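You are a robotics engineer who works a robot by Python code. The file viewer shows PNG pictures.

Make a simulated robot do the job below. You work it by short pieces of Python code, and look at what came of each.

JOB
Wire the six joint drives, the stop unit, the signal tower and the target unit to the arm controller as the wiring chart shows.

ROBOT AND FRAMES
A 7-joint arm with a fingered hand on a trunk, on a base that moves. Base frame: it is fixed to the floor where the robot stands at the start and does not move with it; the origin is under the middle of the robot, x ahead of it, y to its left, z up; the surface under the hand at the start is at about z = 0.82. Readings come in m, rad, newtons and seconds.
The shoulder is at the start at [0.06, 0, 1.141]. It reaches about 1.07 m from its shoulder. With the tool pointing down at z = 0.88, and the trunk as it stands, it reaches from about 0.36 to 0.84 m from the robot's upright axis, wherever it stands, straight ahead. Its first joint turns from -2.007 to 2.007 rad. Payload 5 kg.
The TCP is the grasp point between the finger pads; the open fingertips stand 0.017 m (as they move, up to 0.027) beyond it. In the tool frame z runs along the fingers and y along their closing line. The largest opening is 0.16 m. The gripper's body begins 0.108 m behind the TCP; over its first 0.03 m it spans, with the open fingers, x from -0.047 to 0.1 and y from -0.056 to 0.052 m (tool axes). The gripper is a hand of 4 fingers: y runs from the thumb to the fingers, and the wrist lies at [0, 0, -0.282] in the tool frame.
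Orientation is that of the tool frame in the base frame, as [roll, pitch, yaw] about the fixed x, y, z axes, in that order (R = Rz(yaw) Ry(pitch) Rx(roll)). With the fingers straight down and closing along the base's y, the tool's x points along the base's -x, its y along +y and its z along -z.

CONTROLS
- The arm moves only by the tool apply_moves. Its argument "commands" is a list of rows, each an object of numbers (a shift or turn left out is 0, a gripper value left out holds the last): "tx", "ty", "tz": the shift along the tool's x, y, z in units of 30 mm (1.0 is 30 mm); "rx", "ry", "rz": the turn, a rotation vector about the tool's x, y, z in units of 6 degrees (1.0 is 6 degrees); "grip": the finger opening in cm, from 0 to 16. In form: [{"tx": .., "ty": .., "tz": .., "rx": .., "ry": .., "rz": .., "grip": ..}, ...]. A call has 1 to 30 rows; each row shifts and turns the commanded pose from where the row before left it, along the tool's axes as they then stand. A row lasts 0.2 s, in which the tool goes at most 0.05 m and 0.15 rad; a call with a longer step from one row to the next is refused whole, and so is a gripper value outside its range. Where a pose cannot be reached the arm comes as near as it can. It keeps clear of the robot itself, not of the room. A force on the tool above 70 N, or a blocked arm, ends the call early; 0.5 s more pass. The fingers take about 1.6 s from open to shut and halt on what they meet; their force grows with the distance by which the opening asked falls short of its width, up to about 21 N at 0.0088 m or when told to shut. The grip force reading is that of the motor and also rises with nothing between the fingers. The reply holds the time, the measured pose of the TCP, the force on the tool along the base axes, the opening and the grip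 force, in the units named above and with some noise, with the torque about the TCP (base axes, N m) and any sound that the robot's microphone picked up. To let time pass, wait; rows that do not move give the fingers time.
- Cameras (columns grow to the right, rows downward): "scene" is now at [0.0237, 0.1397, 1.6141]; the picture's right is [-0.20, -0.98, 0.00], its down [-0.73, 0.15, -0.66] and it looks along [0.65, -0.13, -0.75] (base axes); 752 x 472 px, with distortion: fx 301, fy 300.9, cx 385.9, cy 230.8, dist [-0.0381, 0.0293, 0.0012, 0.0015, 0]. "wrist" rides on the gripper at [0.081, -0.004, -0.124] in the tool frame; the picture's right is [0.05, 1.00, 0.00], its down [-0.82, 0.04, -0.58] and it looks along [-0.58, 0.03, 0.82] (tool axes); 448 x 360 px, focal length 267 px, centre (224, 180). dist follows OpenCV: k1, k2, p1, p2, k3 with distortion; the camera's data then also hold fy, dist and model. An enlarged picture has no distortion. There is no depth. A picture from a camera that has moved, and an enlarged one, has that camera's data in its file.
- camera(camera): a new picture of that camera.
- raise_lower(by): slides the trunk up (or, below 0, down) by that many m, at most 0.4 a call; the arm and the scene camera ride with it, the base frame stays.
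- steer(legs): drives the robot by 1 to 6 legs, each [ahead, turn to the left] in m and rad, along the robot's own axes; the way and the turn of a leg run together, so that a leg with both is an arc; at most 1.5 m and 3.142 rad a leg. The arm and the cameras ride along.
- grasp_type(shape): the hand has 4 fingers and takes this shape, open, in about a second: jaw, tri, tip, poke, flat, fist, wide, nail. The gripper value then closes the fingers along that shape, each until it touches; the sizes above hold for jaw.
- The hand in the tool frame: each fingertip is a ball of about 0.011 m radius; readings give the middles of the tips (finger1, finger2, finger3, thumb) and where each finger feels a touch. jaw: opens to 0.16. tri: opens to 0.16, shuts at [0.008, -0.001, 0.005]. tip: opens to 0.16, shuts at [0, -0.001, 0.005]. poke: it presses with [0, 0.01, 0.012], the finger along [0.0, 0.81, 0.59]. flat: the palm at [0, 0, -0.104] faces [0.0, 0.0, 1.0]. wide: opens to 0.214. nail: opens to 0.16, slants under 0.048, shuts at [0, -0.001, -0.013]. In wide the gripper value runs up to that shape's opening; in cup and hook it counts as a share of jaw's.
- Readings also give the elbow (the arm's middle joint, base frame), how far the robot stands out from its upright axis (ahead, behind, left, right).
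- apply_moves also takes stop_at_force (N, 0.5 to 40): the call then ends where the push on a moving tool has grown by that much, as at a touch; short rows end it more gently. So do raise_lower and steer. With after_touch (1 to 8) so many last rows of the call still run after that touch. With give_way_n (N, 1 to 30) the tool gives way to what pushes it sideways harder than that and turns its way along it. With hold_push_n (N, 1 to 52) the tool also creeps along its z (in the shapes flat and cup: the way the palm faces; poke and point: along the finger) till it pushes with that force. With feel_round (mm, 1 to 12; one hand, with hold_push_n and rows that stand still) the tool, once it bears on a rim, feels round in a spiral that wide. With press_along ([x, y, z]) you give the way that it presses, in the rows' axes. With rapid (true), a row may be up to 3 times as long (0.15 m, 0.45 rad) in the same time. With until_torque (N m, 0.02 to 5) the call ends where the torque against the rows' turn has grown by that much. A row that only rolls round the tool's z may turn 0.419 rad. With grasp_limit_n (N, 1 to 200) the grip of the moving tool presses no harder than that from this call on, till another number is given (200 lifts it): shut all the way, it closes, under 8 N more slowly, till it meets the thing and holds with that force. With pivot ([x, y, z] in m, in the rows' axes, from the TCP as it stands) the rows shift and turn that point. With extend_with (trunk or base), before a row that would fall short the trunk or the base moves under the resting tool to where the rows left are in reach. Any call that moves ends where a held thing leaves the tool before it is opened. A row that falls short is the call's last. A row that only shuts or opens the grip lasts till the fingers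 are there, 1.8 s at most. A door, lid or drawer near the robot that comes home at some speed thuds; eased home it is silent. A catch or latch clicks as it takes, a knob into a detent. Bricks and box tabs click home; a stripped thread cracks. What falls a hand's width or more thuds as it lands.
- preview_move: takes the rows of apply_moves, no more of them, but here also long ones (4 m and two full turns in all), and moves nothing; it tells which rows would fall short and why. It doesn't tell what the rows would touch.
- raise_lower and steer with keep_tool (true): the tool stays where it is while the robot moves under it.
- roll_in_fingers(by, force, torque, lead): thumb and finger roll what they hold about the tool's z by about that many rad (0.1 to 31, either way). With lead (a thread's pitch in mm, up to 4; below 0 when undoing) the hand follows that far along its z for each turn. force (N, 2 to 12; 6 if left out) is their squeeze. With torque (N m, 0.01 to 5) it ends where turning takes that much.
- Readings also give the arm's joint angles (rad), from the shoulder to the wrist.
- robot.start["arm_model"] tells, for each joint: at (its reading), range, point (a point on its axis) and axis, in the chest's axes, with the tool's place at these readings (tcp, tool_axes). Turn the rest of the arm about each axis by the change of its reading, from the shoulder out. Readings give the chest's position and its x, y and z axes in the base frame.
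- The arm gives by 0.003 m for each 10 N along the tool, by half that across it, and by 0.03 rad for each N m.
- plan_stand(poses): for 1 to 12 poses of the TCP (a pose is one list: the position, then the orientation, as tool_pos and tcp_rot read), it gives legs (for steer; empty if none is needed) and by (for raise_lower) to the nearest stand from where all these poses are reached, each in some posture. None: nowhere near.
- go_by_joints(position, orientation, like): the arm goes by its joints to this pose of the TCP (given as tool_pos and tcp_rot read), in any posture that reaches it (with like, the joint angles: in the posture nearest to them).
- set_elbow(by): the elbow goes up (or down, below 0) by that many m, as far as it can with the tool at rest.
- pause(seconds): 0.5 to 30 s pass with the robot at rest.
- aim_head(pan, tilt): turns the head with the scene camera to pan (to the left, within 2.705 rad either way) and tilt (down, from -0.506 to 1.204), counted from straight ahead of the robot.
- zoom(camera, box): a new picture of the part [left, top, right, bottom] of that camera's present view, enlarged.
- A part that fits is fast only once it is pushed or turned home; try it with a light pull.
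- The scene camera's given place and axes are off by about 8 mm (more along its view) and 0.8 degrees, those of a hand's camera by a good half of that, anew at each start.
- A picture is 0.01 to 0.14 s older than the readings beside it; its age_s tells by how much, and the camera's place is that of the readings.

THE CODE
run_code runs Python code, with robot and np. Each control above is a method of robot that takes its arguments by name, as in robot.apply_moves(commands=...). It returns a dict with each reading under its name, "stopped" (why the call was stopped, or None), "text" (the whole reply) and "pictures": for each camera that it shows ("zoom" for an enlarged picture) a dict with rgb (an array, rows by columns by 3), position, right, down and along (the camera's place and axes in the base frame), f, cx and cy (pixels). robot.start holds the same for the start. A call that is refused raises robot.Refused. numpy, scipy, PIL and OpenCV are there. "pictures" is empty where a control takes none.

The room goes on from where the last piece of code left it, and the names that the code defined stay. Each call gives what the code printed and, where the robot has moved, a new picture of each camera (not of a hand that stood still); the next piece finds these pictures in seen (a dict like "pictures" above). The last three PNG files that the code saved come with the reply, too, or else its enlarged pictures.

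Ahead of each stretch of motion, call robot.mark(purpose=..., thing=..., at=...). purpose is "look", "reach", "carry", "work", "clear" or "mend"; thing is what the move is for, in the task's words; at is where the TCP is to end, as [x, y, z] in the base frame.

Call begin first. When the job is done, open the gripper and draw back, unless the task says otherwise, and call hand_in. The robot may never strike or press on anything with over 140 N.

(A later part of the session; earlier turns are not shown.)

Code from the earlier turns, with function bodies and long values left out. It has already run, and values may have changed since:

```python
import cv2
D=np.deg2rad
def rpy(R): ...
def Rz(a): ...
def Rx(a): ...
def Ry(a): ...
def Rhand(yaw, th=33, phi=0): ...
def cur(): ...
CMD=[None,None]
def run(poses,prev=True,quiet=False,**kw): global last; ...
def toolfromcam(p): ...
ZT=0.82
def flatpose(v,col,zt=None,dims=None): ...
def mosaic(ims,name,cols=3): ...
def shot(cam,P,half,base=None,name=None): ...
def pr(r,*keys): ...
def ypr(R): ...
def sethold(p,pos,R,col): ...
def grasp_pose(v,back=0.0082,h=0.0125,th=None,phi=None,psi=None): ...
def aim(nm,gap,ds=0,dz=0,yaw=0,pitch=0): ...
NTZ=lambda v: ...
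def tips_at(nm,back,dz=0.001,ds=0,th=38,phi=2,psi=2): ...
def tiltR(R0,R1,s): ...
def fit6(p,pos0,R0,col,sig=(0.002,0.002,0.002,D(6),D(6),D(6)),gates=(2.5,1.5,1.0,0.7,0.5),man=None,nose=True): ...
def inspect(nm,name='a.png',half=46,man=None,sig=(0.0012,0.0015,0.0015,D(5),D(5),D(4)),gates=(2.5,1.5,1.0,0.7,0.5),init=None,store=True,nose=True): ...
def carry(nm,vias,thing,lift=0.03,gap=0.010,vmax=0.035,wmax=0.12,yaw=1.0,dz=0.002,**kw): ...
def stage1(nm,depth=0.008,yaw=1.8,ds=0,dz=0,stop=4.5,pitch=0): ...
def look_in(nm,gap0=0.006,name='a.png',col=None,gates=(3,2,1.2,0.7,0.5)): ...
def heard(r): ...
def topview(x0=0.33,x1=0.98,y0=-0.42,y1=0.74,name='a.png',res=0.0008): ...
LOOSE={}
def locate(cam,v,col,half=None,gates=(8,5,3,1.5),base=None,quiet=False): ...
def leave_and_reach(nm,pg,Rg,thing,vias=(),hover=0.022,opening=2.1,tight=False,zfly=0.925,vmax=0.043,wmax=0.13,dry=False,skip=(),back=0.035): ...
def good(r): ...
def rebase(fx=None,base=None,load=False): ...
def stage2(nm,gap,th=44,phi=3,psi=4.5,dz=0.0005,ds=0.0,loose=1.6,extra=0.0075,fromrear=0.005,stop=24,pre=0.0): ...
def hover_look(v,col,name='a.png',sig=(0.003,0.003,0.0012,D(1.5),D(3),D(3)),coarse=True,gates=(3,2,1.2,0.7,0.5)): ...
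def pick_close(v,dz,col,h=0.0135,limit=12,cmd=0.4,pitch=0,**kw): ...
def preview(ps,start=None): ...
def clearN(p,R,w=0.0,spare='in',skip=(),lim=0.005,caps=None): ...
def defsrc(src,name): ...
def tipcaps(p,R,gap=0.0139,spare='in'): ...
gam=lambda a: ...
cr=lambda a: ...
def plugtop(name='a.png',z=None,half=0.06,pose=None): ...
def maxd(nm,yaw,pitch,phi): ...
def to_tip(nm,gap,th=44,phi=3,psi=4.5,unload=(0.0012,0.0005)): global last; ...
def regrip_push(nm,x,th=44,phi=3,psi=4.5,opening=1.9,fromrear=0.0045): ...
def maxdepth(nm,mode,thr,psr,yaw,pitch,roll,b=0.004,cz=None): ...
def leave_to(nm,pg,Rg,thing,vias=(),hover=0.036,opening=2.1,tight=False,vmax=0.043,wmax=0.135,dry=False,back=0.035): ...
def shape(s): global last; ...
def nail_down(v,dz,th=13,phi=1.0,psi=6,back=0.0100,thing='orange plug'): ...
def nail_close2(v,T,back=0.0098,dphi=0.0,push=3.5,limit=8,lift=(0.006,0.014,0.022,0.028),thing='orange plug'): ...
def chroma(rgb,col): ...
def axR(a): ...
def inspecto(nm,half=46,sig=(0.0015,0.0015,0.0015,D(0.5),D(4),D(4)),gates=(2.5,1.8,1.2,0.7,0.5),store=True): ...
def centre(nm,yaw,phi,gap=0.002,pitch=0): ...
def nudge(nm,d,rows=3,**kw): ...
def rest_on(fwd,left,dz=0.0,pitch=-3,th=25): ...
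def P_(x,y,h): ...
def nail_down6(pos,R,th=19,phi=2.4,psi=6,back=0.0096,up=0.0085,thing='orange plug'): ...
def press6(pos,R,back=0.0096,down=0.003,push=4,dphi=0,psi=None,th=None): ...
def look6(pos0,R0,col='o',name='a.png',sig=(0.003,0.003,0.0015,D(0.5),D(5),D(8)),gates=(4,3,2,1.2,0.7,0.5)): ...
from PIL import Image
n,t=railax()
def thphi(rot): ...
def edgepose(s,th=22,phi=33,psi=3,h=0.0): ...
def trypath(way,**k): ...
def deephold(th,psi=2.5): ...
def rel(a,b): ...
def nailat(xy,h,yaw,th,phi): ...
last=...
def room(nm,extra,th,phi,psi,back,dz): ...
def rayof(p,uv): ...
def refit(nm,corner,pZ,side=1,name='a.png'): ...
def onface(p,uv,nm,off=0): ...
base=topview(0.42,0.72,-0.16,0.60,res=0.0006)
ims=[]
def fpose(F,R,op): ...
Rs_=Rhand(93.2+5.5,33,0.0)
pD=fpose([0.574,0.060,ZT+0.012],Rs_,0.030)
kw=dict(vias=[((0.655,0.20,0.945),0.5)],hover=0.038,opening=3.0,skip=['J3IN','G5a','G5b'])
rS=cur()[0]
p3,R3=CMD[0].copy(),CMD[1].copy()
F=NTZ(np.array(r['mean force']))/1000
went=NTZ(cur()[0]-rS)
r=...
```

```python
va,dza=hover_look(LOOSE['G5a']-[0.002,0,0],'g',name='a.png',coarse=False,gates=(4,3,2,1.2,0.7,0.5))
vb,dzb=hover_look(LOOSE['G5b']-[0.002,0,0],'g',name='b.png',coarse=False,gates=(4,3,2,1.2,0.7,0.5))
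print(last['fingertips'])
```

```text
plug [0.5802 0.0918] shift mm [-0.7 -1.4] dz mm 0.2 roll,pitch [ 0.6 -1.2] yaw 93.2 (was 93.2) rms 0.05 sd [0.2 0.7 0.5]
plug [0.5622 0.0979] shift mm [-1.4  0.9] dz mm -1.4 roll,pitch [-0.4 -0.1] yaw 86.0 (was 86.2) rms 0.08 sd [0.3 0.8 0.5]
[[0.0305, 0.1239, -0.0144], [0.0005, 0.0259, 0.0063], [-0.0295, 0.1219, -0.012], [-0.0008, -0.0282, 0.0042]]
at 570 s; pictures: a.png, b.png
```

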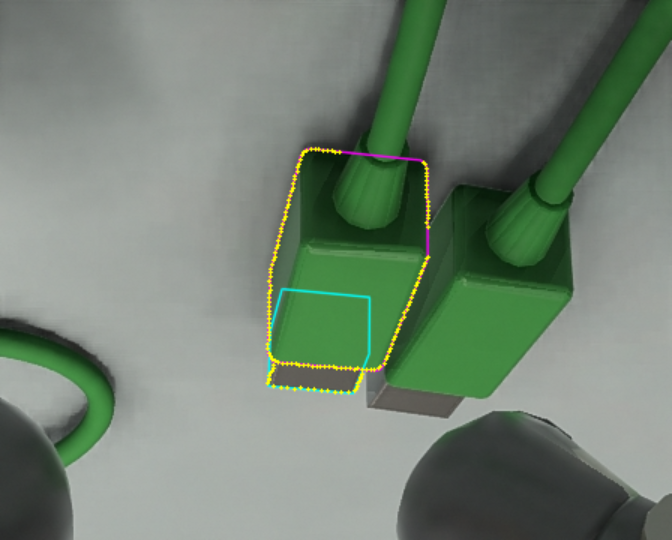

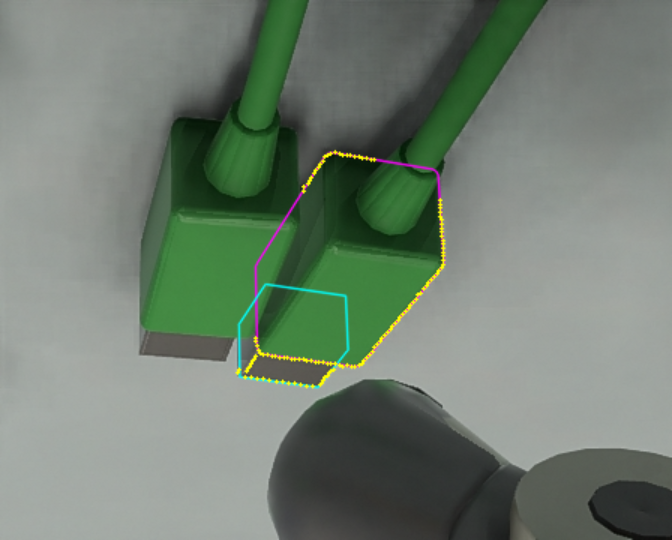

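```python
rebase(); op=0.031; z=ZT+0.0118
Fs=[(0.5705,0.0615,z+0.018),(0.5705,0.062,z+0.005),(0.570,0.064,z),(0.568,0.0685,z),(0.562,0.071,z),(0.555,0.072,z),(0.5485,0.072,z)]
ps=[(fpose(F,Rs_,op),Rs_) for F in Fs]
print([clearN(p,R,lim=0.002,caps=tipcaps(p,R,0.031,'out')) for p,R in ps[-1:]])
robot.mark(purpose='work',thing='twin plug, brushed aside to make room for the pinch',at=[float(a) for a in ps[-1][0]])
r=run(ps[:1],quiet=True) if False else None
r=run(ps+[ps[-1]],quiet=True); pr(r)
```

```text
[[('finger', 'bench', 1.8), ('thumb', 'bench', 1.0)]]
clock: 571.7 | tool_pos: [0.5774, 0.0714, 0.8402] | tcp_rot: [-3.13, 0.574, -1.411] | contact_force: [0.9, 0.1, 4.3] | torque: [0.05, -0.17, -0.05] | gripper_width: 0.0314 | grip_force: 0.2 | fingertips: [[0.0305, 0.1239, -0.0144], [0.0005, 0.0259, 0.0063], [-0.0295, 0.1219, -0.012], [-0.0004, -0.0287, 0.0044]] | touch: [-, -, -, [0.0081, -0.0324, 0.0191]] | joint angles: [0.578, 0.681, 0.436, 2.164, -2.475, -0.703, -0.613] |
at 572 s; pictures: scene, wrist
```

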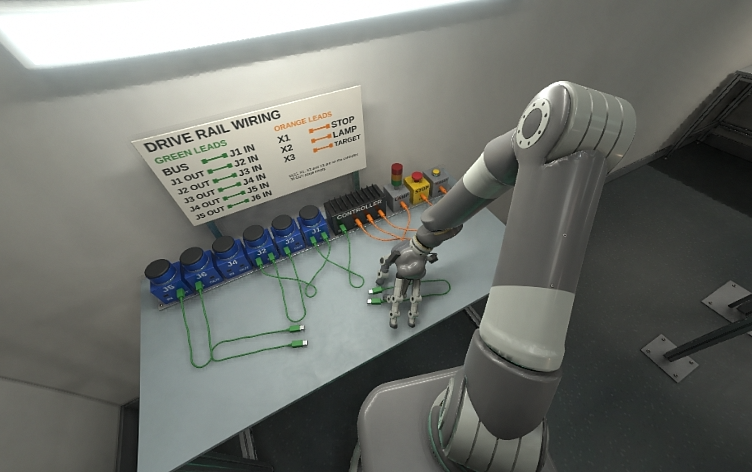

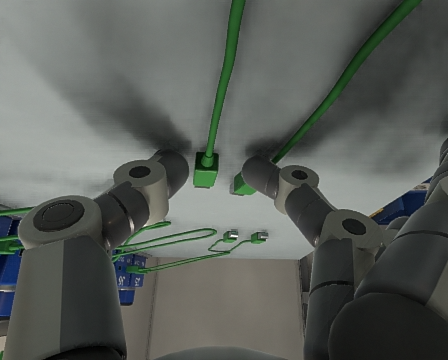

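```python
va,dza=hover_look(va,'g',name='a.png',coarse=False,gates=(4,3,2,1.2,0.7,0.5))
base=topview(0.48,0.68,0.0,0.2,name='b.png',res=0.00025)
```

```text
plug [0.5811 0.093 ] shift mm [0.9 1.3] dz mm 0.9 roll,pitch [ 0.1 -0.6] yaw 92.8 (was 93.2) rms 0.07 sd [0.1 0.9 0.4]
at 572 s; pictures: a.png, b.png
```

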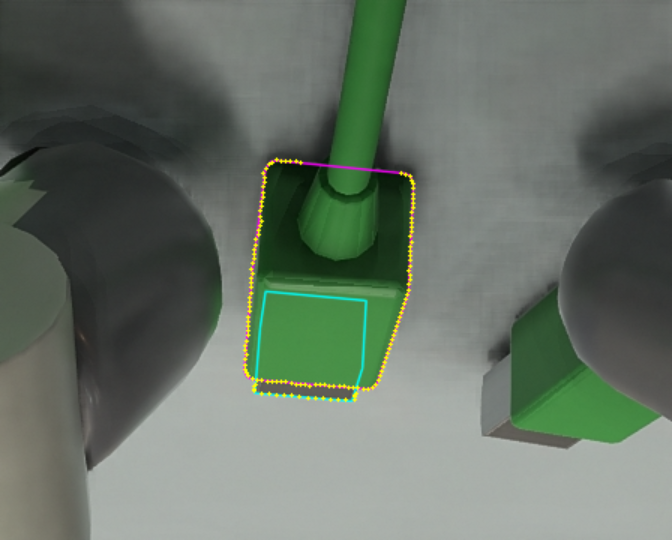

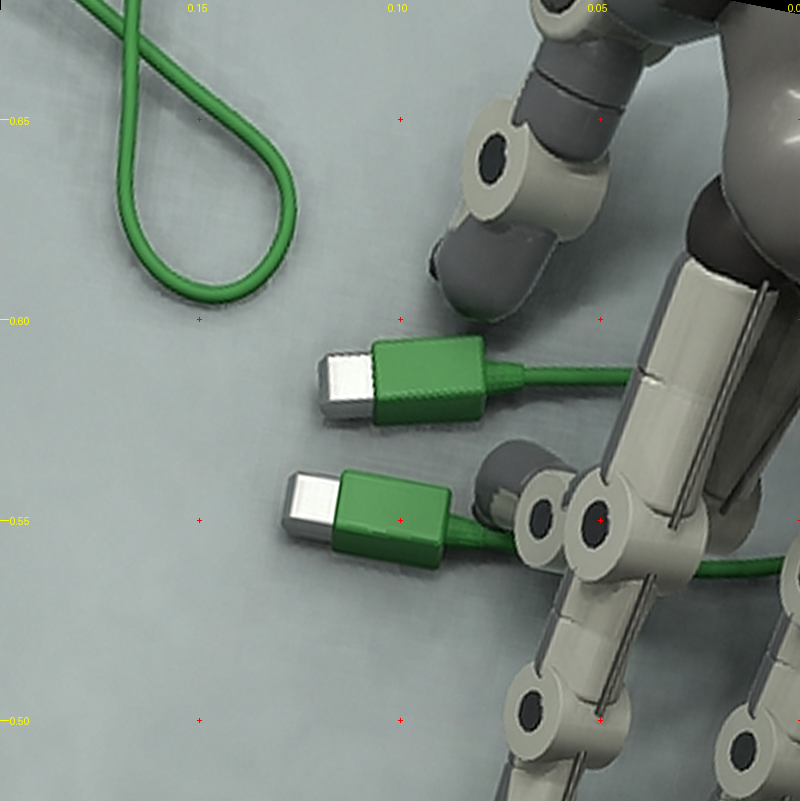

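```python
def pick_fit(v,dz,col='g',pitch=0):
    base=robot.camera(camera='wrist')['pictures']['wrist']; pT,RT=toolfromcam(base)
    pos0,R0=flatpose(v,col); pos0=pos0+[0,0,dz+0.0008]; R0=Rz(v[2]+D(2.5))@Ry(-D(pitch))@Rx(D(3))
    p=shot('wrist',pT+RT@np.array([0,0,0.01]),45,base)
    pos,R,im=fit6(p,pos0,R0,col,sig=(0.002,0.002,0.0015,D(3),D(3),D(3)))
    sethold(p,pos,R,col)
    print('ypr',ypr(R).round(1),'tips in plug frame',[(R.T@(pT+RT@np.array(t)-pos)*1000).round(1) for t in last['fingertips']])
    Image.fromarray(cv2.resize(im,None,fx=1.5,fy=1.5)).save('b.png')
rebase(); p0,R0=CMD[0].copy(),CMD[1].copy()
v2=va+[0.0008,0,0]; pg,Rg=grasp_pose(v2,h=0.0135+0.0005,back=0.008)
print((pg-p0)*1000)
d=pg-p0; up=np.array([0,0,0.0015])
ps=[(p0+d*[0.5,0.1,1]+up,tiltR(R0,Rg,0.4),2.1),(p0+d*[1,0.4,1]+up,tiltR(R0,Rg,0.8),2.1),(p0+d*[1,0.8,1]+up*0.5,Rg,2.1),(pg,Rg,2.1),(pg,Rg,2.1),(pg,Rg,0.4)]
robot.mark(purpose='reach',thing='first plug of the green lead for J3 OUT',at=[float(a) for a in pg])
r=run(ps,grasp_limit_n=12,quiet=True); pr(r); print(good(r)); pick_fit(v2,0.0005)
```

```text
[ 5.5635 10.1072 -1.8225]
clock: 573.6 | tool_pos: [0.5821, 0.0805, 0.8391] | tcp_rot: [3.098, 0.622, -1.434] | contact_force: [1.9, -3.9, 9.2] | mean force: [0.52, -3.02, 7.86] | torque: [-0.15, 0.35, 0.0] | gripper_width: 0.014 | grip_force: 12.3 | fingertips: [[0.0305, 0.1092, -0.0046], [-0.0004, 0.0097, 0.0033], [-0.0305, 0.1087, -0.0016], [0.0001, -0.0164, 0.0016]] | touch: [[0.0354, 0.1104, 0.0029], [-0.0016, 0.0062, 0.012], -, [-0.0009, -0.0084, 0.0074]] | joint angles: [0.557, 0.723, 0.426, 2.105, -2.463, -0.787, -0.553] | 
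True
fit6 shift [-3.1  2.3  0.8] [-30.4   1.7  -4.2] sd [3.5 0.3 1.4] [2.6 1.4 1.2] rms 0.28
ypr [ 90.9  -0.8 -27.5] tips in plug frame [array([-53.3,  93.3,  45.8]), array([-9.5,  5.4, 10. ]), array([-2.7, 82.8, 78.5]), array([ -7.1, -17.8,  -1.8])]
at 574 s; pictures: scene, wrist, b.png
```

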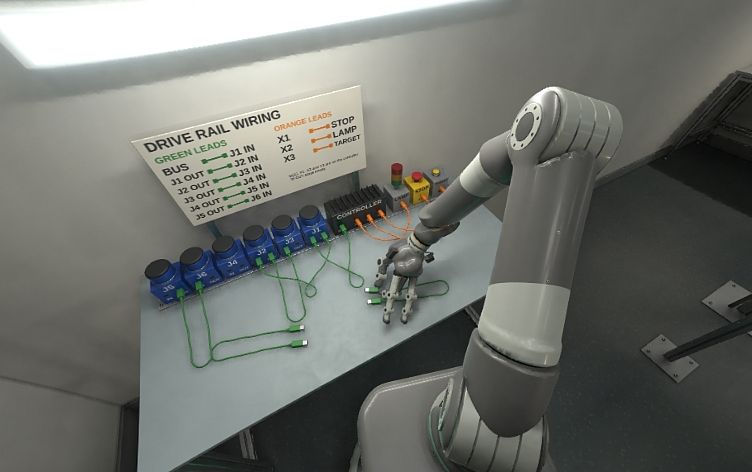

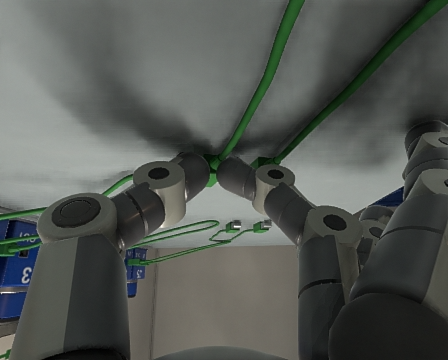

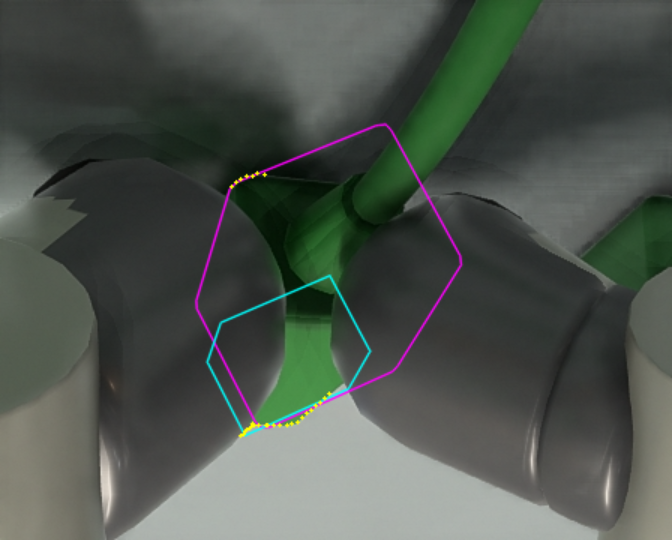

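```python
base=topview(0.48,0.68,0.0,0.2,name='b.png',res=0.00025)
print(last['text'])
```

```text
clock: 573.6
tool_pos: [0.5821, 0.0805, 0.8391]
tcp_rot: [3.098, 0.622, -1.434]
contact_force: [1.9, -3.9, 9.2]
mean force: [0.52, -3.02, 7.86]
torque: [-0.15, 0.35, 0.0]
gripper_width: 0.014
grip_force: 12.3
shape: tip
fingertips: [[0.0305, 0.1092, -0.0046], [-0.0004, 0.0097, 0.0033], [-0.0305, 0.1087, -0.0016], [0.0001, -0.0164, 0.0016]]
touch: [[0.0354, 0.1104, 0.0029], [-0.0016, 0.0062, 0.012], -, [-0.0009, -0.0084, 0.0074]]
joint angles: [0.557, 0.723, 0.426, 2.105, -2.463, -0.787, -0.553]
elbow: [0.4241, -0.1316, 1.4079]
joints allow a turn about the tool's z of: [3.84, -2.618]
trunk travel left (down, up): [-0.75, 0.24]
robot x, y, heading: [0.1154, 0.0024, -0.004]
stands out: [0.564, 0.302, 0.345, 0.345]
chest position: [0.1148, 0.0002, 1.1417]
chest axes: [[1.0, 0.0008, 0.0002], [-0.0008, 1.0, 0.0003], [-0.0002, -0.0003, 1.0]]
head pan, tilt: [-0.201, 0.846]
at 574 s; pictures: b.png
```

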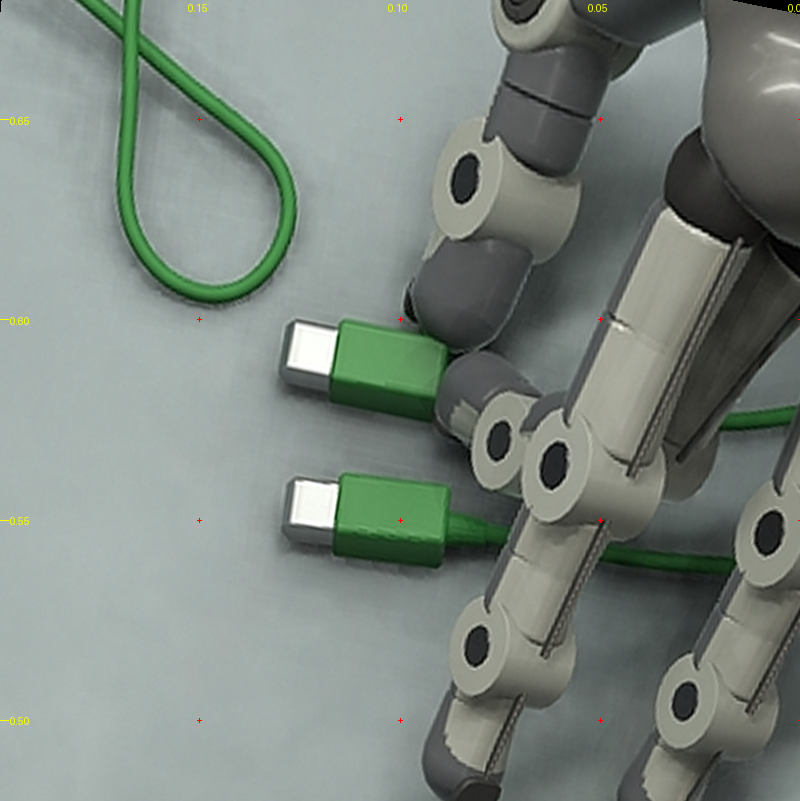

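```python
v=np.array([0.584,0.103,D(80)]); pg,Rg=grasp_pose(v,h=0.014,back=0.008)
rebase(); p0,R0=CMD[0].copy(),CMD[1].copy(); up=np.array([0,0,1.])
robot.mark(purpose='mend',thing='first plug of the green lead for J3 OUT, grip anew',at=[float(a) for a in pg+up*0.018])
ps=[(p0+up*0.001,R0,2.1),(p0+up*0.008,R0,2.1),(p0*0.6+pg*0.4+up*0.016,tiltR(R0,Rg,0.45),2.1),(p0*0.15+pg*0.85+up*0.019,tiltR(R0,Rg,0.85),2.1),(pg+up*0.019,Rg,2.1)]
r=run(ps,quiet=True); pr(r)
vH,dzH=hover_look(v,'g')
vb,dzb=hover_look(np.array([0.546,0.1025,D(84)]),'g',name='b.png')
```

```text
clock: 575.1 | tool_pos: [0.5827, 0.095, 0.8564] | tcp_rot: [3.124, 0.634, -1.643] | contact_force: [0.3, -0.3, 0.0] | torque: [-0.01, -0.02, 0.01] | gripper_width: 0.0211 | grip_force: 0.1 | fingertips: [[0.0307, 0.1246, -0.0155], [0.0, 0.0202, 0.0059], [-0.0306, 0.1246, -0.015], [0.0001, -0.023, 0.0037]] | joint angles: [0.663, 0.658, 0.532, 2.239, -2.334, -0.606, -0.588] | 
plug [0.5825 0.1029] shift mm [-1.5 -0.1] dz mm -0.1 roll,pitch [ 0.1 -0.7] yaw 82.6 (was 80.0) rms 0.08 sd [0.  0.8 0.4]
plug [0.5466 0.1017] shift mm [ 0.6 -0.8] dz mm -0.5 roll,pitch [-0.2 -0.2] yaw 83.0 (was 84.0) rms 0.06 sd [0.1 0.7 0.4]
at 575 s; pictures: scene, wrist, a.png, b.png
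```

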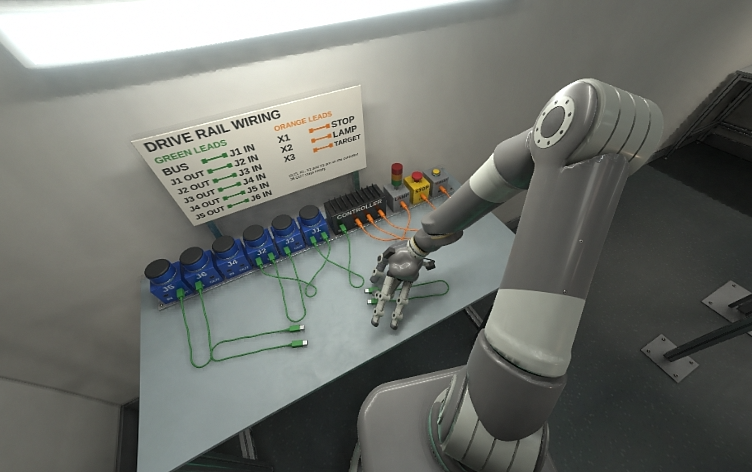

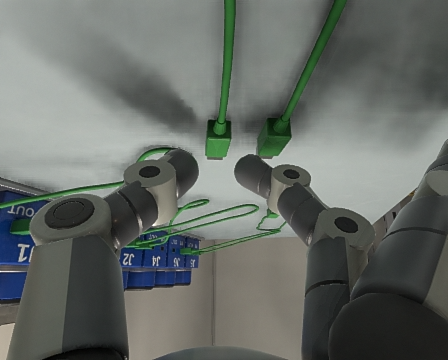

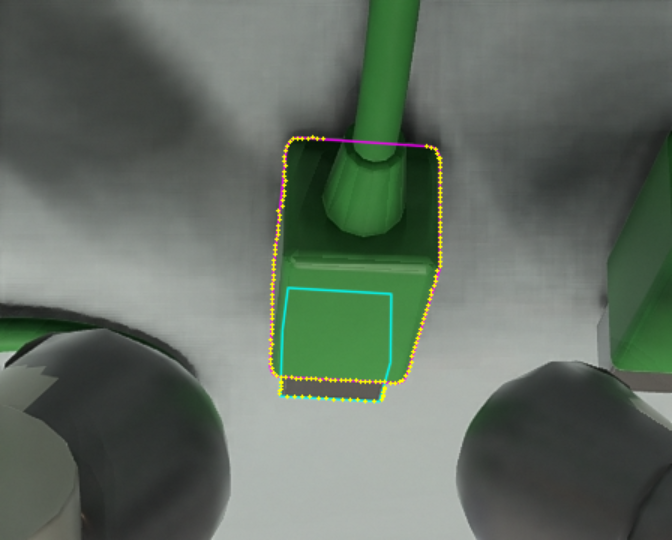

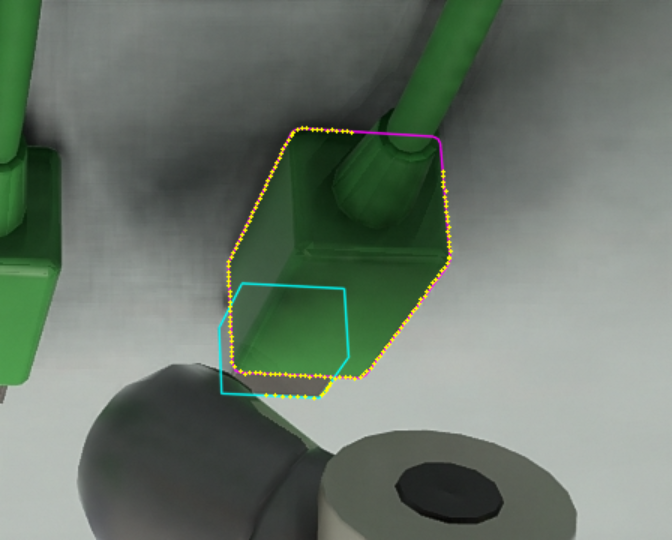

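```python
LOOSE['G5b']=vb; LOOSE['G5a']=vH
lf=np.array([-np.sin(vH[2]),np.cos(vH[2]),0]); v2=vH-lf*0.0006
rebase(); pg,Rg=grasp_pose(v2,h=0.0136-0.0002,back=0.0072,psi=4.5); p0,R0=CMD[0].copy(),CMD[1].copy(); up=np.array([0,0,1.]); H=p0[2]-pg[2]
ps=[(pg+up*H*0.85+(p0-pg-up*H)*0.3,tiltR(R0,Rg,0.7),1.78),(pg+up*H*0.6,Rg,1.78),(pg+up*H*0.35,Rg),(pg+up*H*0.12,Rg),(pg,Rg),(pg,Rg),(pg,Rg,0.4)]
robot.mark(purpose='reach',thing='first plug of the green lead for J3 OUT',at=[float(a) for a in pg])
r=run(ps,grasp_limit_n=12,quiet=True); pr(r); print(good(r)); pick_fit(v2,0.0)
```

```text
clock: 577.3 | tool_pos: [0.5815, 0.0918, 0.84] | tcp_rot: [3.125, 0.627, -1.62] | contact_force: [0.6, -0.4, 4.4] | mean force: [1.65, -0.21, 5.35] | torque: [-0.07, 0.18, 0.09] | gripper_width: 0.0141 | grip_force: 11.6 | fingertips: [[0.0299, 0.1144, -0.0076], [-0.0003, 0.0126, 0.0054], [-0.0294, 0.1106, -0.0029], [0.0003, -0.019, 0.0022]] | touch: [[0.036, 0.1144, 0.0012], [0.0009, 0.0066, 0.0061], -, [0.0027, -0.0122, 0.0088]] | joint angles: [0.642, 0.698, 0.51, 2.22, -2.356, -0.588, -0.613] | 
True
fit6 shift [1.4 0.2 0.3] [-2.5  0.8  1.7] sd [0.7 0.1 0.3] [0.6 0.3 0.3] rms 0.04
ypr [86.8 -0.7  0.5] tips in plug frame [array([-40.4, 115.9,   0.3]), array([-6.7, 14.6,  7.3]), array([ 10.1, 112.7,  31.9]), array([ -8.5, -17.1,   9.3])]
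at 577 s; pictures: scene, wrist, b.png
```

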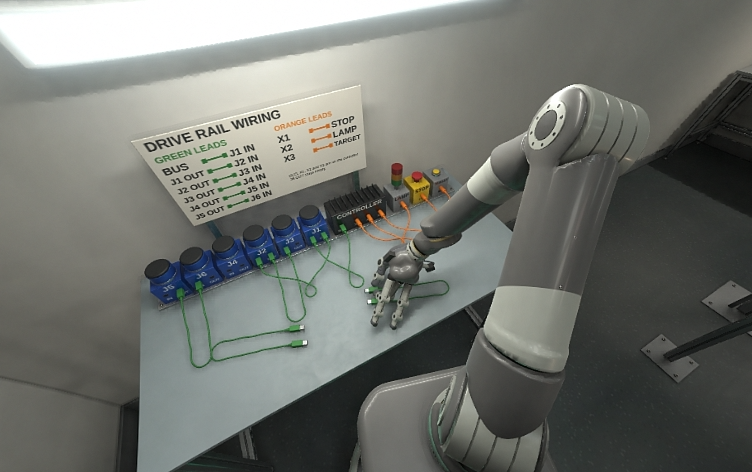

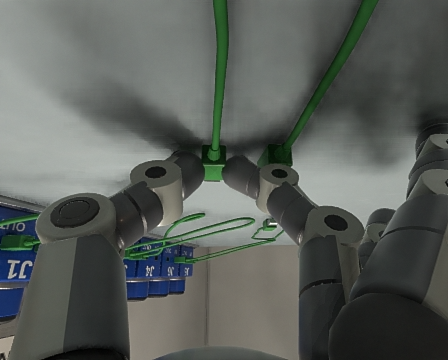

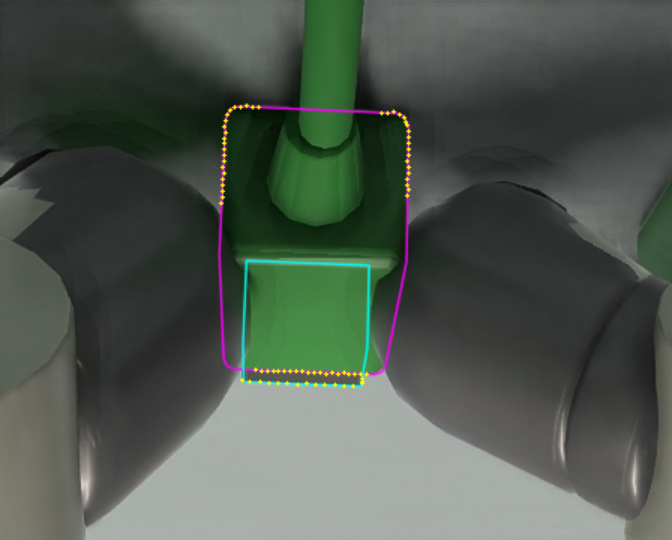

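```python
LOOSE.pop('G5a')
r=carry('J3OUT',[((0.64,0.19,0.925),0.5)],'green plug',gap=0.014,yaw=2.0)
if not r['stopped']: inspect('J3OUT')
```

```text
clock: 580.6 | tool_pos: [0.7279, 0.3011, 0.8782] | tcp_rot: [3.137, 0.635, -2.781] | contact_force: [0.1, 0.0, 0.6] | torque: [0.0, 0.04, -0.01] | gripper_width: 0.0111 | grip_force: 5.2 | fingertips: [[0.0303, 0.0939, 0.0049], [0.0, 0.0138, 0.0061], [-0.0299, 0.0936, 0.005], [0.0003, -0.0187, 0.0041]] | touch: [-, [0.0021, 0.006, 0.0079], -, [0.0019, -0.0089, 0.0078]] | joint angles: [0.316, 0.988, 1.059, 2.068, -2.285, 0.906, -0.115] | 
fix: 10 labels 0 sockets ntz [-0.88 -0.4   0.83] deg [0.15 0.04 0.04] rms [0.07 0.03] sock res []
fit6 shift [ 0.2  0.3 -1.2] [-2.8 -0.8 -0.8] sd [0.7 0.1 0.3] [0.6 0.3 0.3] rms 0.06
ypr [ 1.7  0.7 -2.8] tip-sock n,t,z [-15.99  -0.45   0.08]
tips in plug frame [array([-34.5,  95.1,  -3.8]), array([-6.8, 15. ,  8.6]), array([14.4, 94.3, 31.4]), array([ -7.2, -17.6,   8.2])] f3 to face -32.01
at 581 s; pictures: scene, wrist, a.png
```

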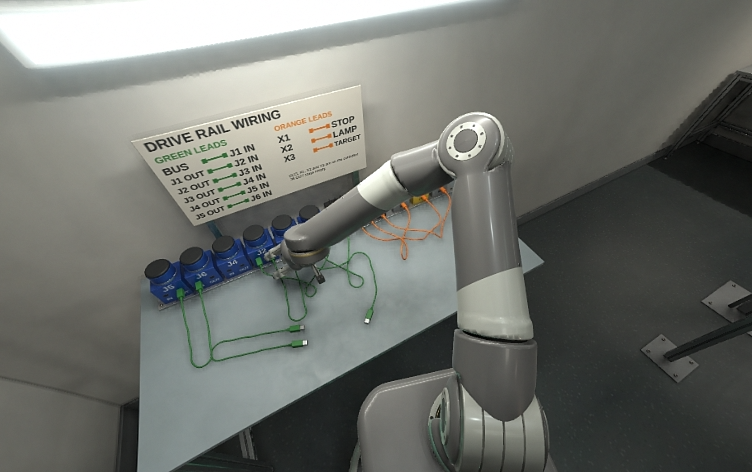

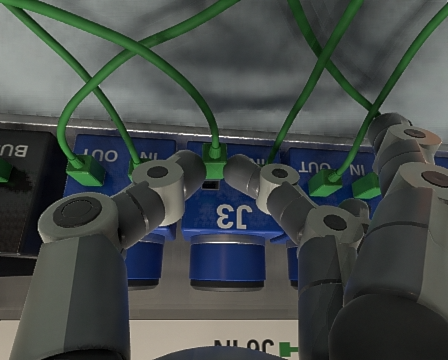

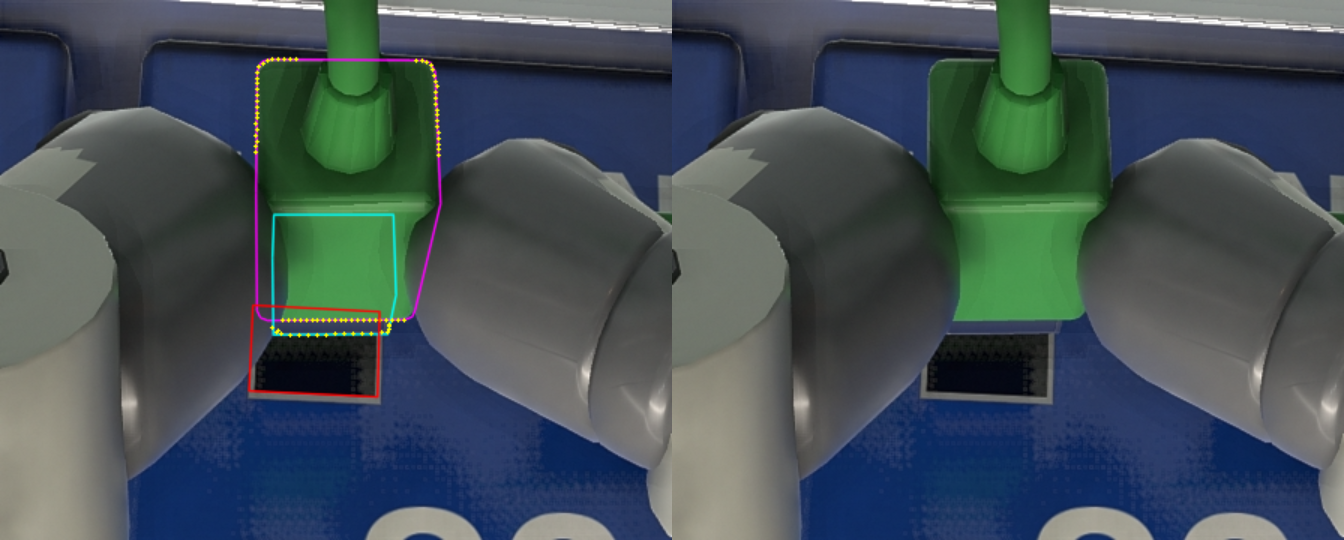

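```python
p1,R1=aim('J3OUT',-0.0062,dz=0.0006,yaw=2.6)
print(thphi(rpy(R1)), clearN(p1,R1,skip=['J3OUT'],lim=0.005,caps=tipcaps(p1,R1,0.0115,'in')))
r=stage1('J3OUT',depth=0.008,dz=0.0006,yaw=2.6,stop=7.5)
x,pos,R=look_in('J3OUT')
```

```text
[19.4 35.9  3.9] [('f3', 'unit3', 1.6), ('f1', 'J2OUTtail', -3.3), ('finger', 'J3IN', 4.6)]
clock: 582.5 | tool_pos: [0.7505, 0.3073, 0.8809] | tcp_rot: [3.075, 0.623, -2.81] | contact_force: [-4.7, -2.5, 0.4] | torque: [0.02, 0.02, 0.05] | gripper_width: 0.0106 | grip_force: 12.1 | fingertips: [[0.03, 0.0959, 0.0038], [0.0, 0.0138, 0.0061], [-0.0305, 0.0955, 0.0044], [-0.0009, -0.0179, 0.004]] | touch: [-, [0.0015, 0.0077, 0.0081], -, [0.0023, -0.0079, 0.0062]] | joint angles: [0.34, 1.023, 1.075, 1.998, -2.208, 0.836, -0.19] | 
fix: 7 labels 0 sockets ntz [-1.52 -1.16  1.67] deg [0.09 0.01 0.05] rms [0.08 0.03] sock res []
tips to socket [array([-60. , -94.8,  -1.1]), array([-28.8, -13.9,  10. ]), array([-10.5, -95.8,  33.8]), array([-27.2,  17.8,  10.5])]
J3OUT gap mm 7.2 (sd 1.2) yaw,pitch,roll [ 1.4  0.5 -1.2] ds,dz [0.2 0.8] rms 0.06
by the hold: gap 7.8 tip [ 5.79 -0.23  1.35]
at 583 s; pictures: scene, wrist, a.png
```

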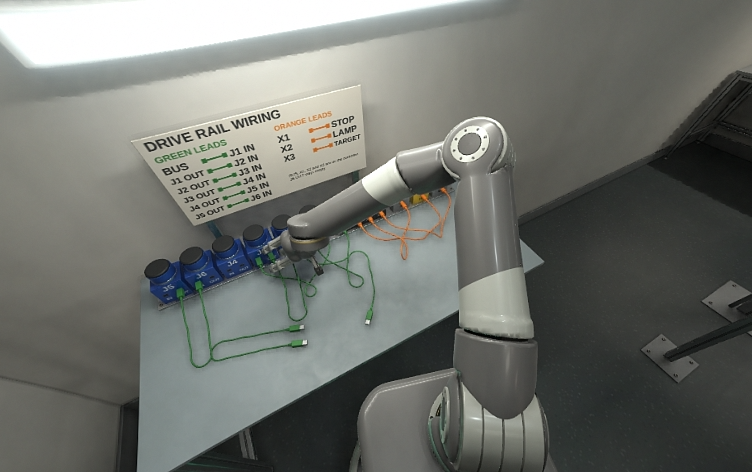

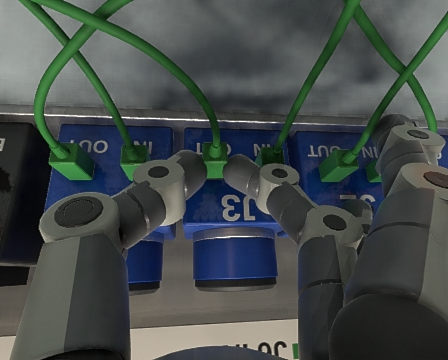

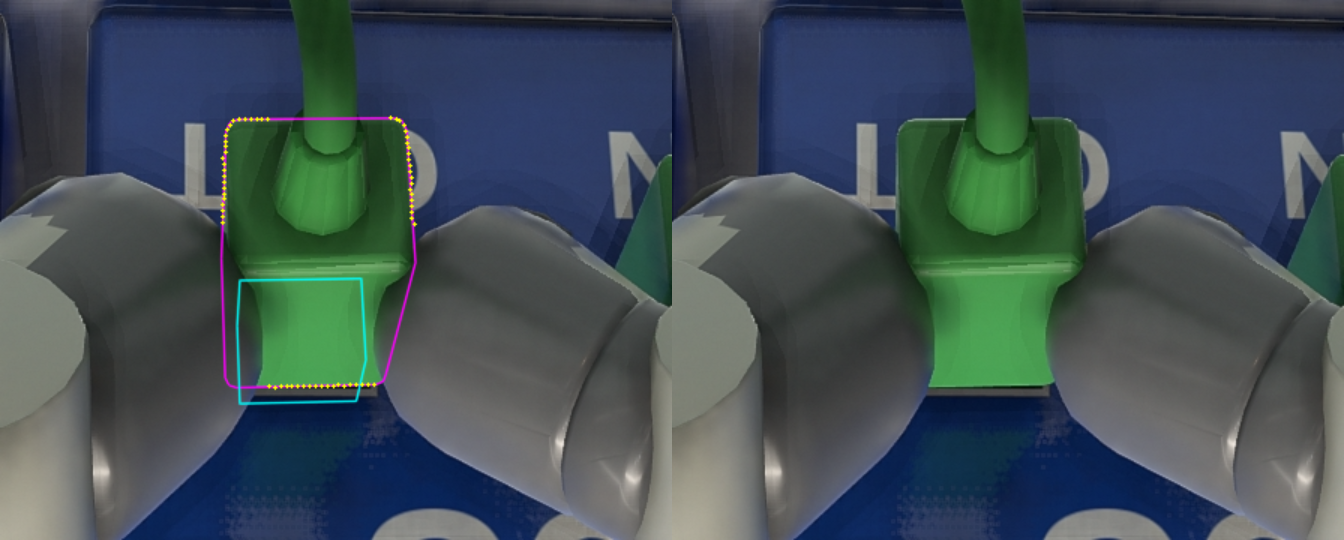

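```python
defsrc('''def pull_test(F0):
    n,t=railax(); p3,R3=CMD[0].copy(),CMD[1].copy(); rS=cur()[0]; b=(max(-F0,0)+9.5)/2300.
    r=run([(p3-n*b*0.6,R3),(p3-n*b,R3),(p3-n*b,R3),(p3-n*b,R3)],quiet=True,prev=False)
    print('pull: went',NTZ(cur()[0]-rS),'force ntz',NTZ(np.array(r['contact_force']))/1000,r.get('mean force'),heard(r),r['stopped']); return r
''','pull_test')
r=stage2('J3OUT',0.0074,th=42,phi=9,psi=2.0,dz=0.002,fromrear=0.0045)
x,pos,R=look_in('J3OUT',gap0=0.001,gates=(2,1.2,0.7))
```

```text
near: [] [('f1', 'J2OUTtail', np.float64(-3.8)), ('finger', 'J3IN', np.float64(-0.1))]
clock: 585.7 | tool_pos: [0.7491, 0.3048, 0.8702] | tcp_rot: [2.991, 0.732, -2.797] | contact_force: [2.2, -0.3, -0.3] | mean force: [0.01, -0.23, 0.34] | torque: [0.0, 0.0, 0.0] | gripper_width: 0.0111 | grip_force: 21.0 | fingertips: [[0.0299, 0.1142, -0.006], [0.0, 0.0138, 0.0061], [-0.0302, 0.1124, -0.006], [-0.0009, -0.0179, 0.004]] | touch: [-, [0.0002, 0.0056, 0.0046], -, [-0.0003, -0.0086, 0.0056]] | joint angles: [0.431, 1.105, 1.087, 2.075, -2.524, 0.792, -0.017] | 
clock: 587.1 | tool_pos: [0.7571, 0.3075, 0.871] | tcp_rot: [2.993, 0.726, -2.796] | contact_force: [-15.1, -6.7, 3.5] | torque: [-0.05, 0.11, 0.0] | gripper_width: 0.0114 | grip_force: 21.4 | fingertips: [[0.0297, 0.0962, 0.0046], [0.0, 0.0138, 0.0061], [-0.03, 0.0966, 0.0038], [0.0, -0.0173, 0.003]] | touch: [-, [0.0007, 0.01, 0.0033], -, [0.0006, -0.0083, 0.0057]] | joint angles: [0.417, 1.103, 1.08, 2.046, -2.484, 0.771, -0.04] | heard: snap | 
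went [ 8.44 -0.19  0.8 ] force ntz [-16.4112   1.8904   3.5   ] ['heard: snap']
pull: went [-2.38 -0.43 -0.2 ] force ntz [ 5.8522 -1.6283  0.5   ] [4.68, 2.92, 0.74] [] None
fix: 11 labels 0 sockets ntz [-1.02 -1.91  0.81] deg [0.16 0.03 0.04] rms [0.06 0.17] sock res []
tips to socket [array([-59.2, -93.8,  -7.2]), array([-24.6, -13.9,   2.3]), array([-15.6, -95.7,  33.5]), array([-22.3,  17.3,   1. ])]
J3OUT gap mm -2.8 (sd 1.8) yaw,pitch,roll [ 0.7  0.6 -0.1] ds,dz [-0.3  0.2] rms 0.05
by the hold: gap 1.9 tip [11.56 -3.01 -3.3 ]
at 588 s; pictures: scene, wrist, a.png
```

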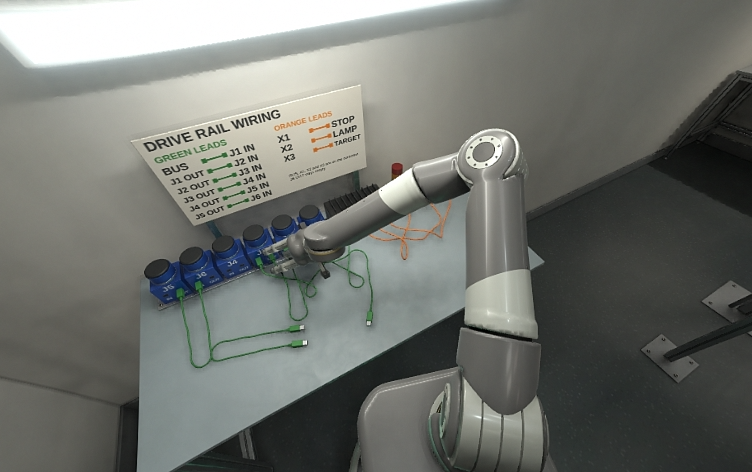

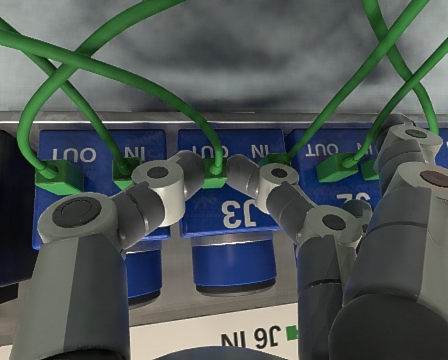

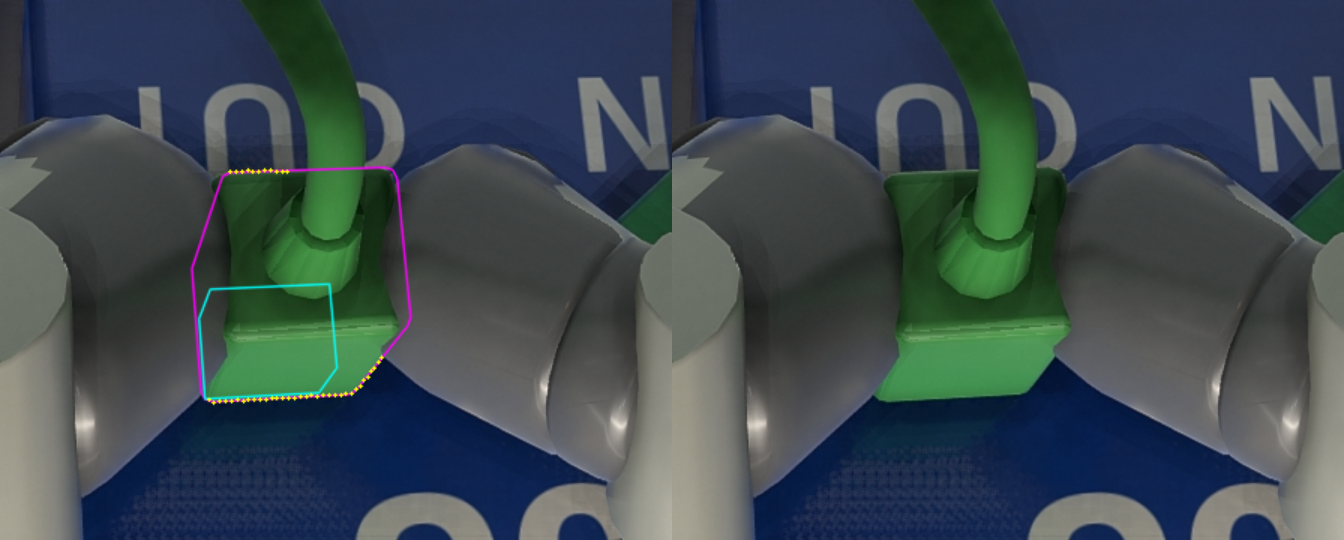

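```python
base=topview(0.38,0.80,-0.05,0.45,res=0.0005)
```

```text
at 588 s; pictures: a.png
```

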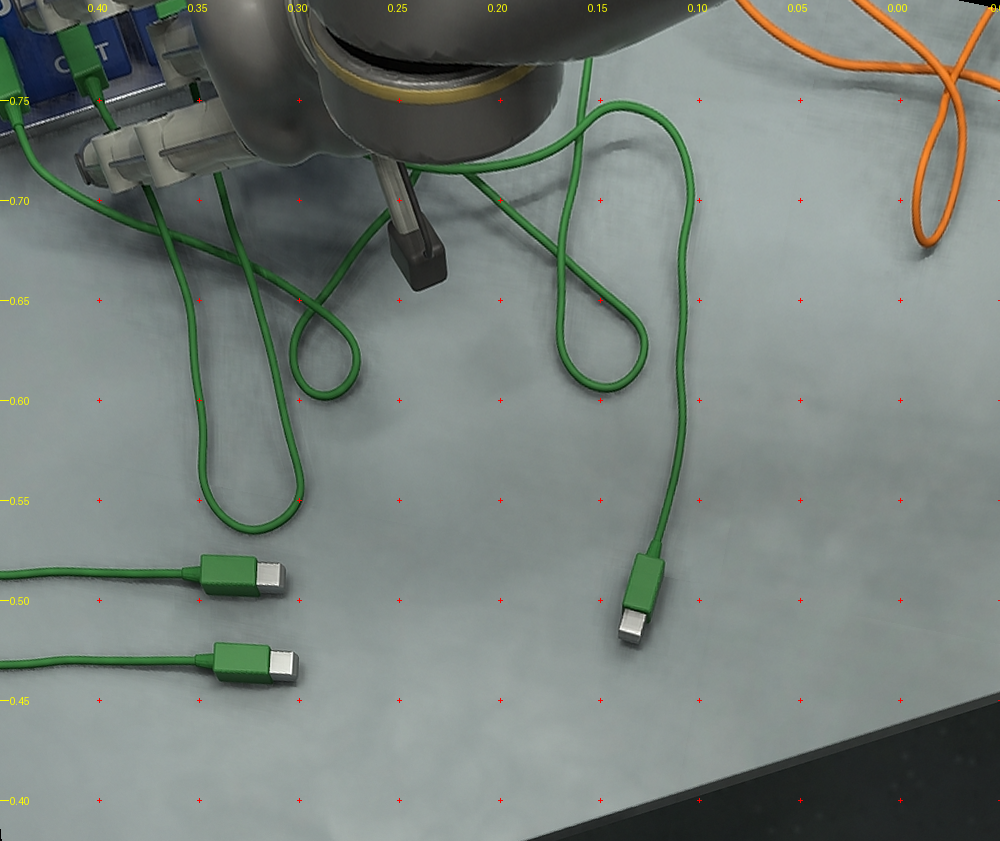

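```python
v,im,p=locate('scene',[0.505,0.128,D(165)],'g',base=base); LOOSE['G5b']=v
pg,Rg=grasp_pose(v,h=0.014)
rebase(); p0,R0=CMD[0].copy(),CMD[1].copy()
p1,R1=tips_at('J4IN',0.045,th=36,phi=1.4,psi=5.5)
mid=Rhand(95,30,3)
way=[(p0-n*0.035+[0,0,0.04],tiltR(R0,mid,0.1)),(np.array([0.61,0.20,0.945]),mid),(pg+[0,0,0.05],Rg),(pg,Rg)]
ps,ok=trypath(way)
way2=way+[(pg+[0,0,0.04],Rg),(np.array([0.56,0.30,0.96]),Rhand(95,36,1.4)),(p1-n*0.03+[0,0,0.01],R1),(p1,R1),(p1+n*0.03,R1)]
ps,ok=trypath(way2)
print(preview(ps))
```

```text
scene at [0.5046 0.1285] yaw 163.6 rms 0.2
24 every row is in reach
46 every row is in reach
every row is in reach
fingertips at the last pose, as now bent (base frame): [[0.636, 0.595, 0.852], [0.693, 0.53, 0.867], [0.681, 0.614, 0.887], [0.704, 0.5, 0.868]]
at 588 s; pictures: scene, wrist, 2601_zoom.png
```

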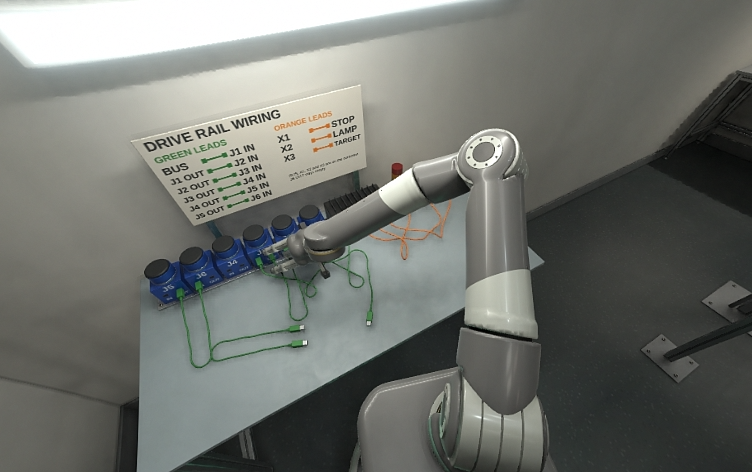

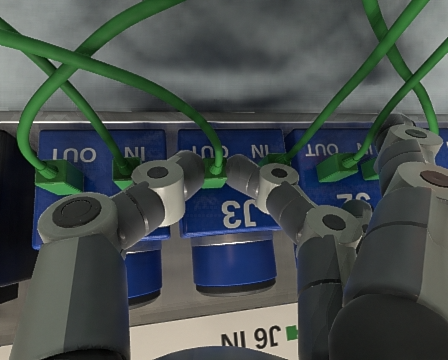

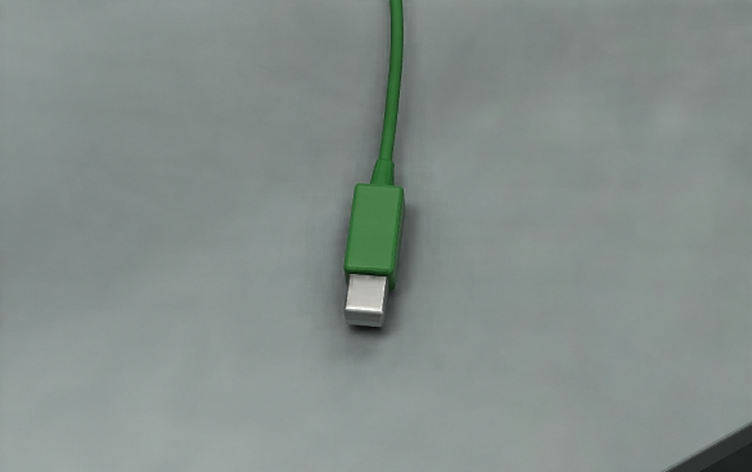

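```python
r=leave_and_reach('J3OUT',pg,Rg,'second plug of the green lead, for J4 IN',vias=[((0.61,0.21,0.945),0.5)],tight=True,skip=['G5b','J3OUT'])
vH,dzH=hover_look(v,'g')
```

```text
23 rows; near: {}
clock 594.9 | stopped None | tool_pos [0.5137, 0.1252, 0.8614] | contact_force [-0.9, 0.7, 0.5] | gripper_width 0.0206 | joint angles [-0.052, 0.721, 0.171, 1.901, -2.655, -1.328, -0.876]
plug [0.5007 0.1289] shift mm [-3.9  0.3] dz mm 0.9 roll,pitch [ 0.1 -0.7] yaw 165.6 (was 163.6) rms 0.09 sd [0.8 0.1 0.5]
at 595 s; pictures: scene, wrist, a.png
```

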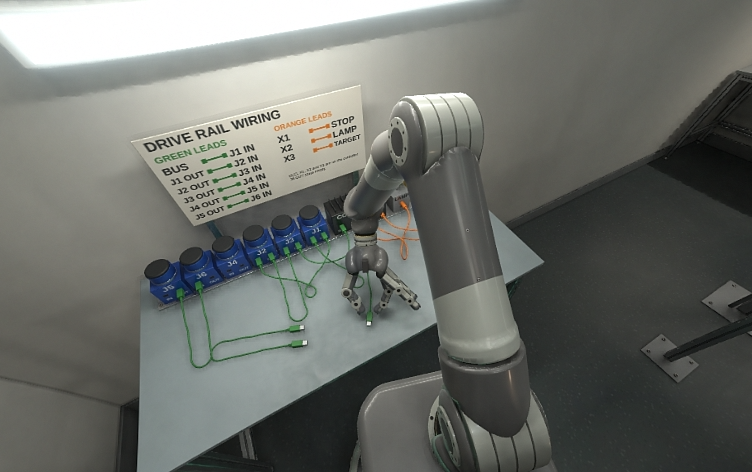

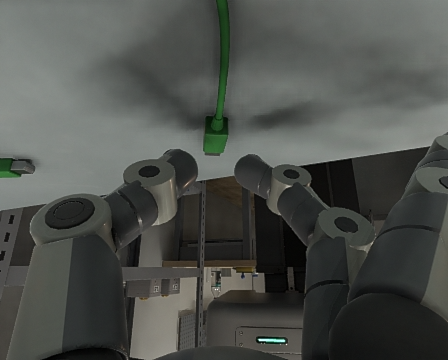

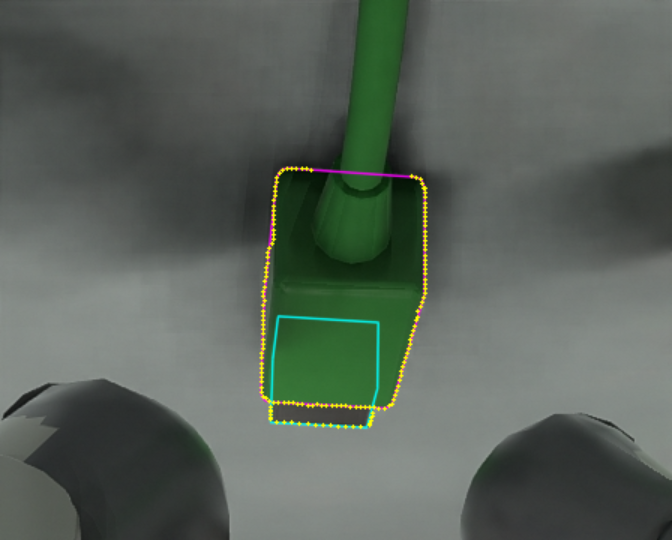

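```python
r=pick_close(vH,0.0005,'g',back=0.0075); print(good(r))
```

```text
clock: 597.3 | tool_pos: [0.5113, 0.1269, 0.84] | tcp_rot: [3.128, 0.623, -0.143] | contact_force: [0.6, 1.0, 9.4] | mean force: [-0.47, 2.93, 8.28] | torque: [0.06, 0.02, 0.01] | gripper_width: 0.0112 | grip_force: 11.6 | fingertips: [[0.0303, 0.1148, -0.0071], [-0.0002, 0.0131, 0.0053], [-0.0293, 0.1139, -0.0061], [-0.0005, -0.019, 0.0042]] | touch: [[0.0355, 0.1153, 0.0009], [0.001, 0.0055, 0.0063], -, [0.0038, -0.0147, 0.0118]] | joint angles: [-0.169, 0.752, 0.049, 1.901, -2.601, -1.29, -0.99] | 
fit6 shift [-1.1 -1.6 -1. ] [-1.6  1.   3.6] sd [0.7 0.1 0.3] [0.6 0.3 0.3] rms 0.05
ypr [171.8  -0.8   1.4] tips in plug frame [array([-38.9, 116.6,  -2.2]), array([-6.3, 15.3,  7.5]), array([  9.5, 116.6,  32.7]), array([ -6.4, -16.8,   9. ])]
True
at 597 s; pictures: scene, wrist, b.png
```

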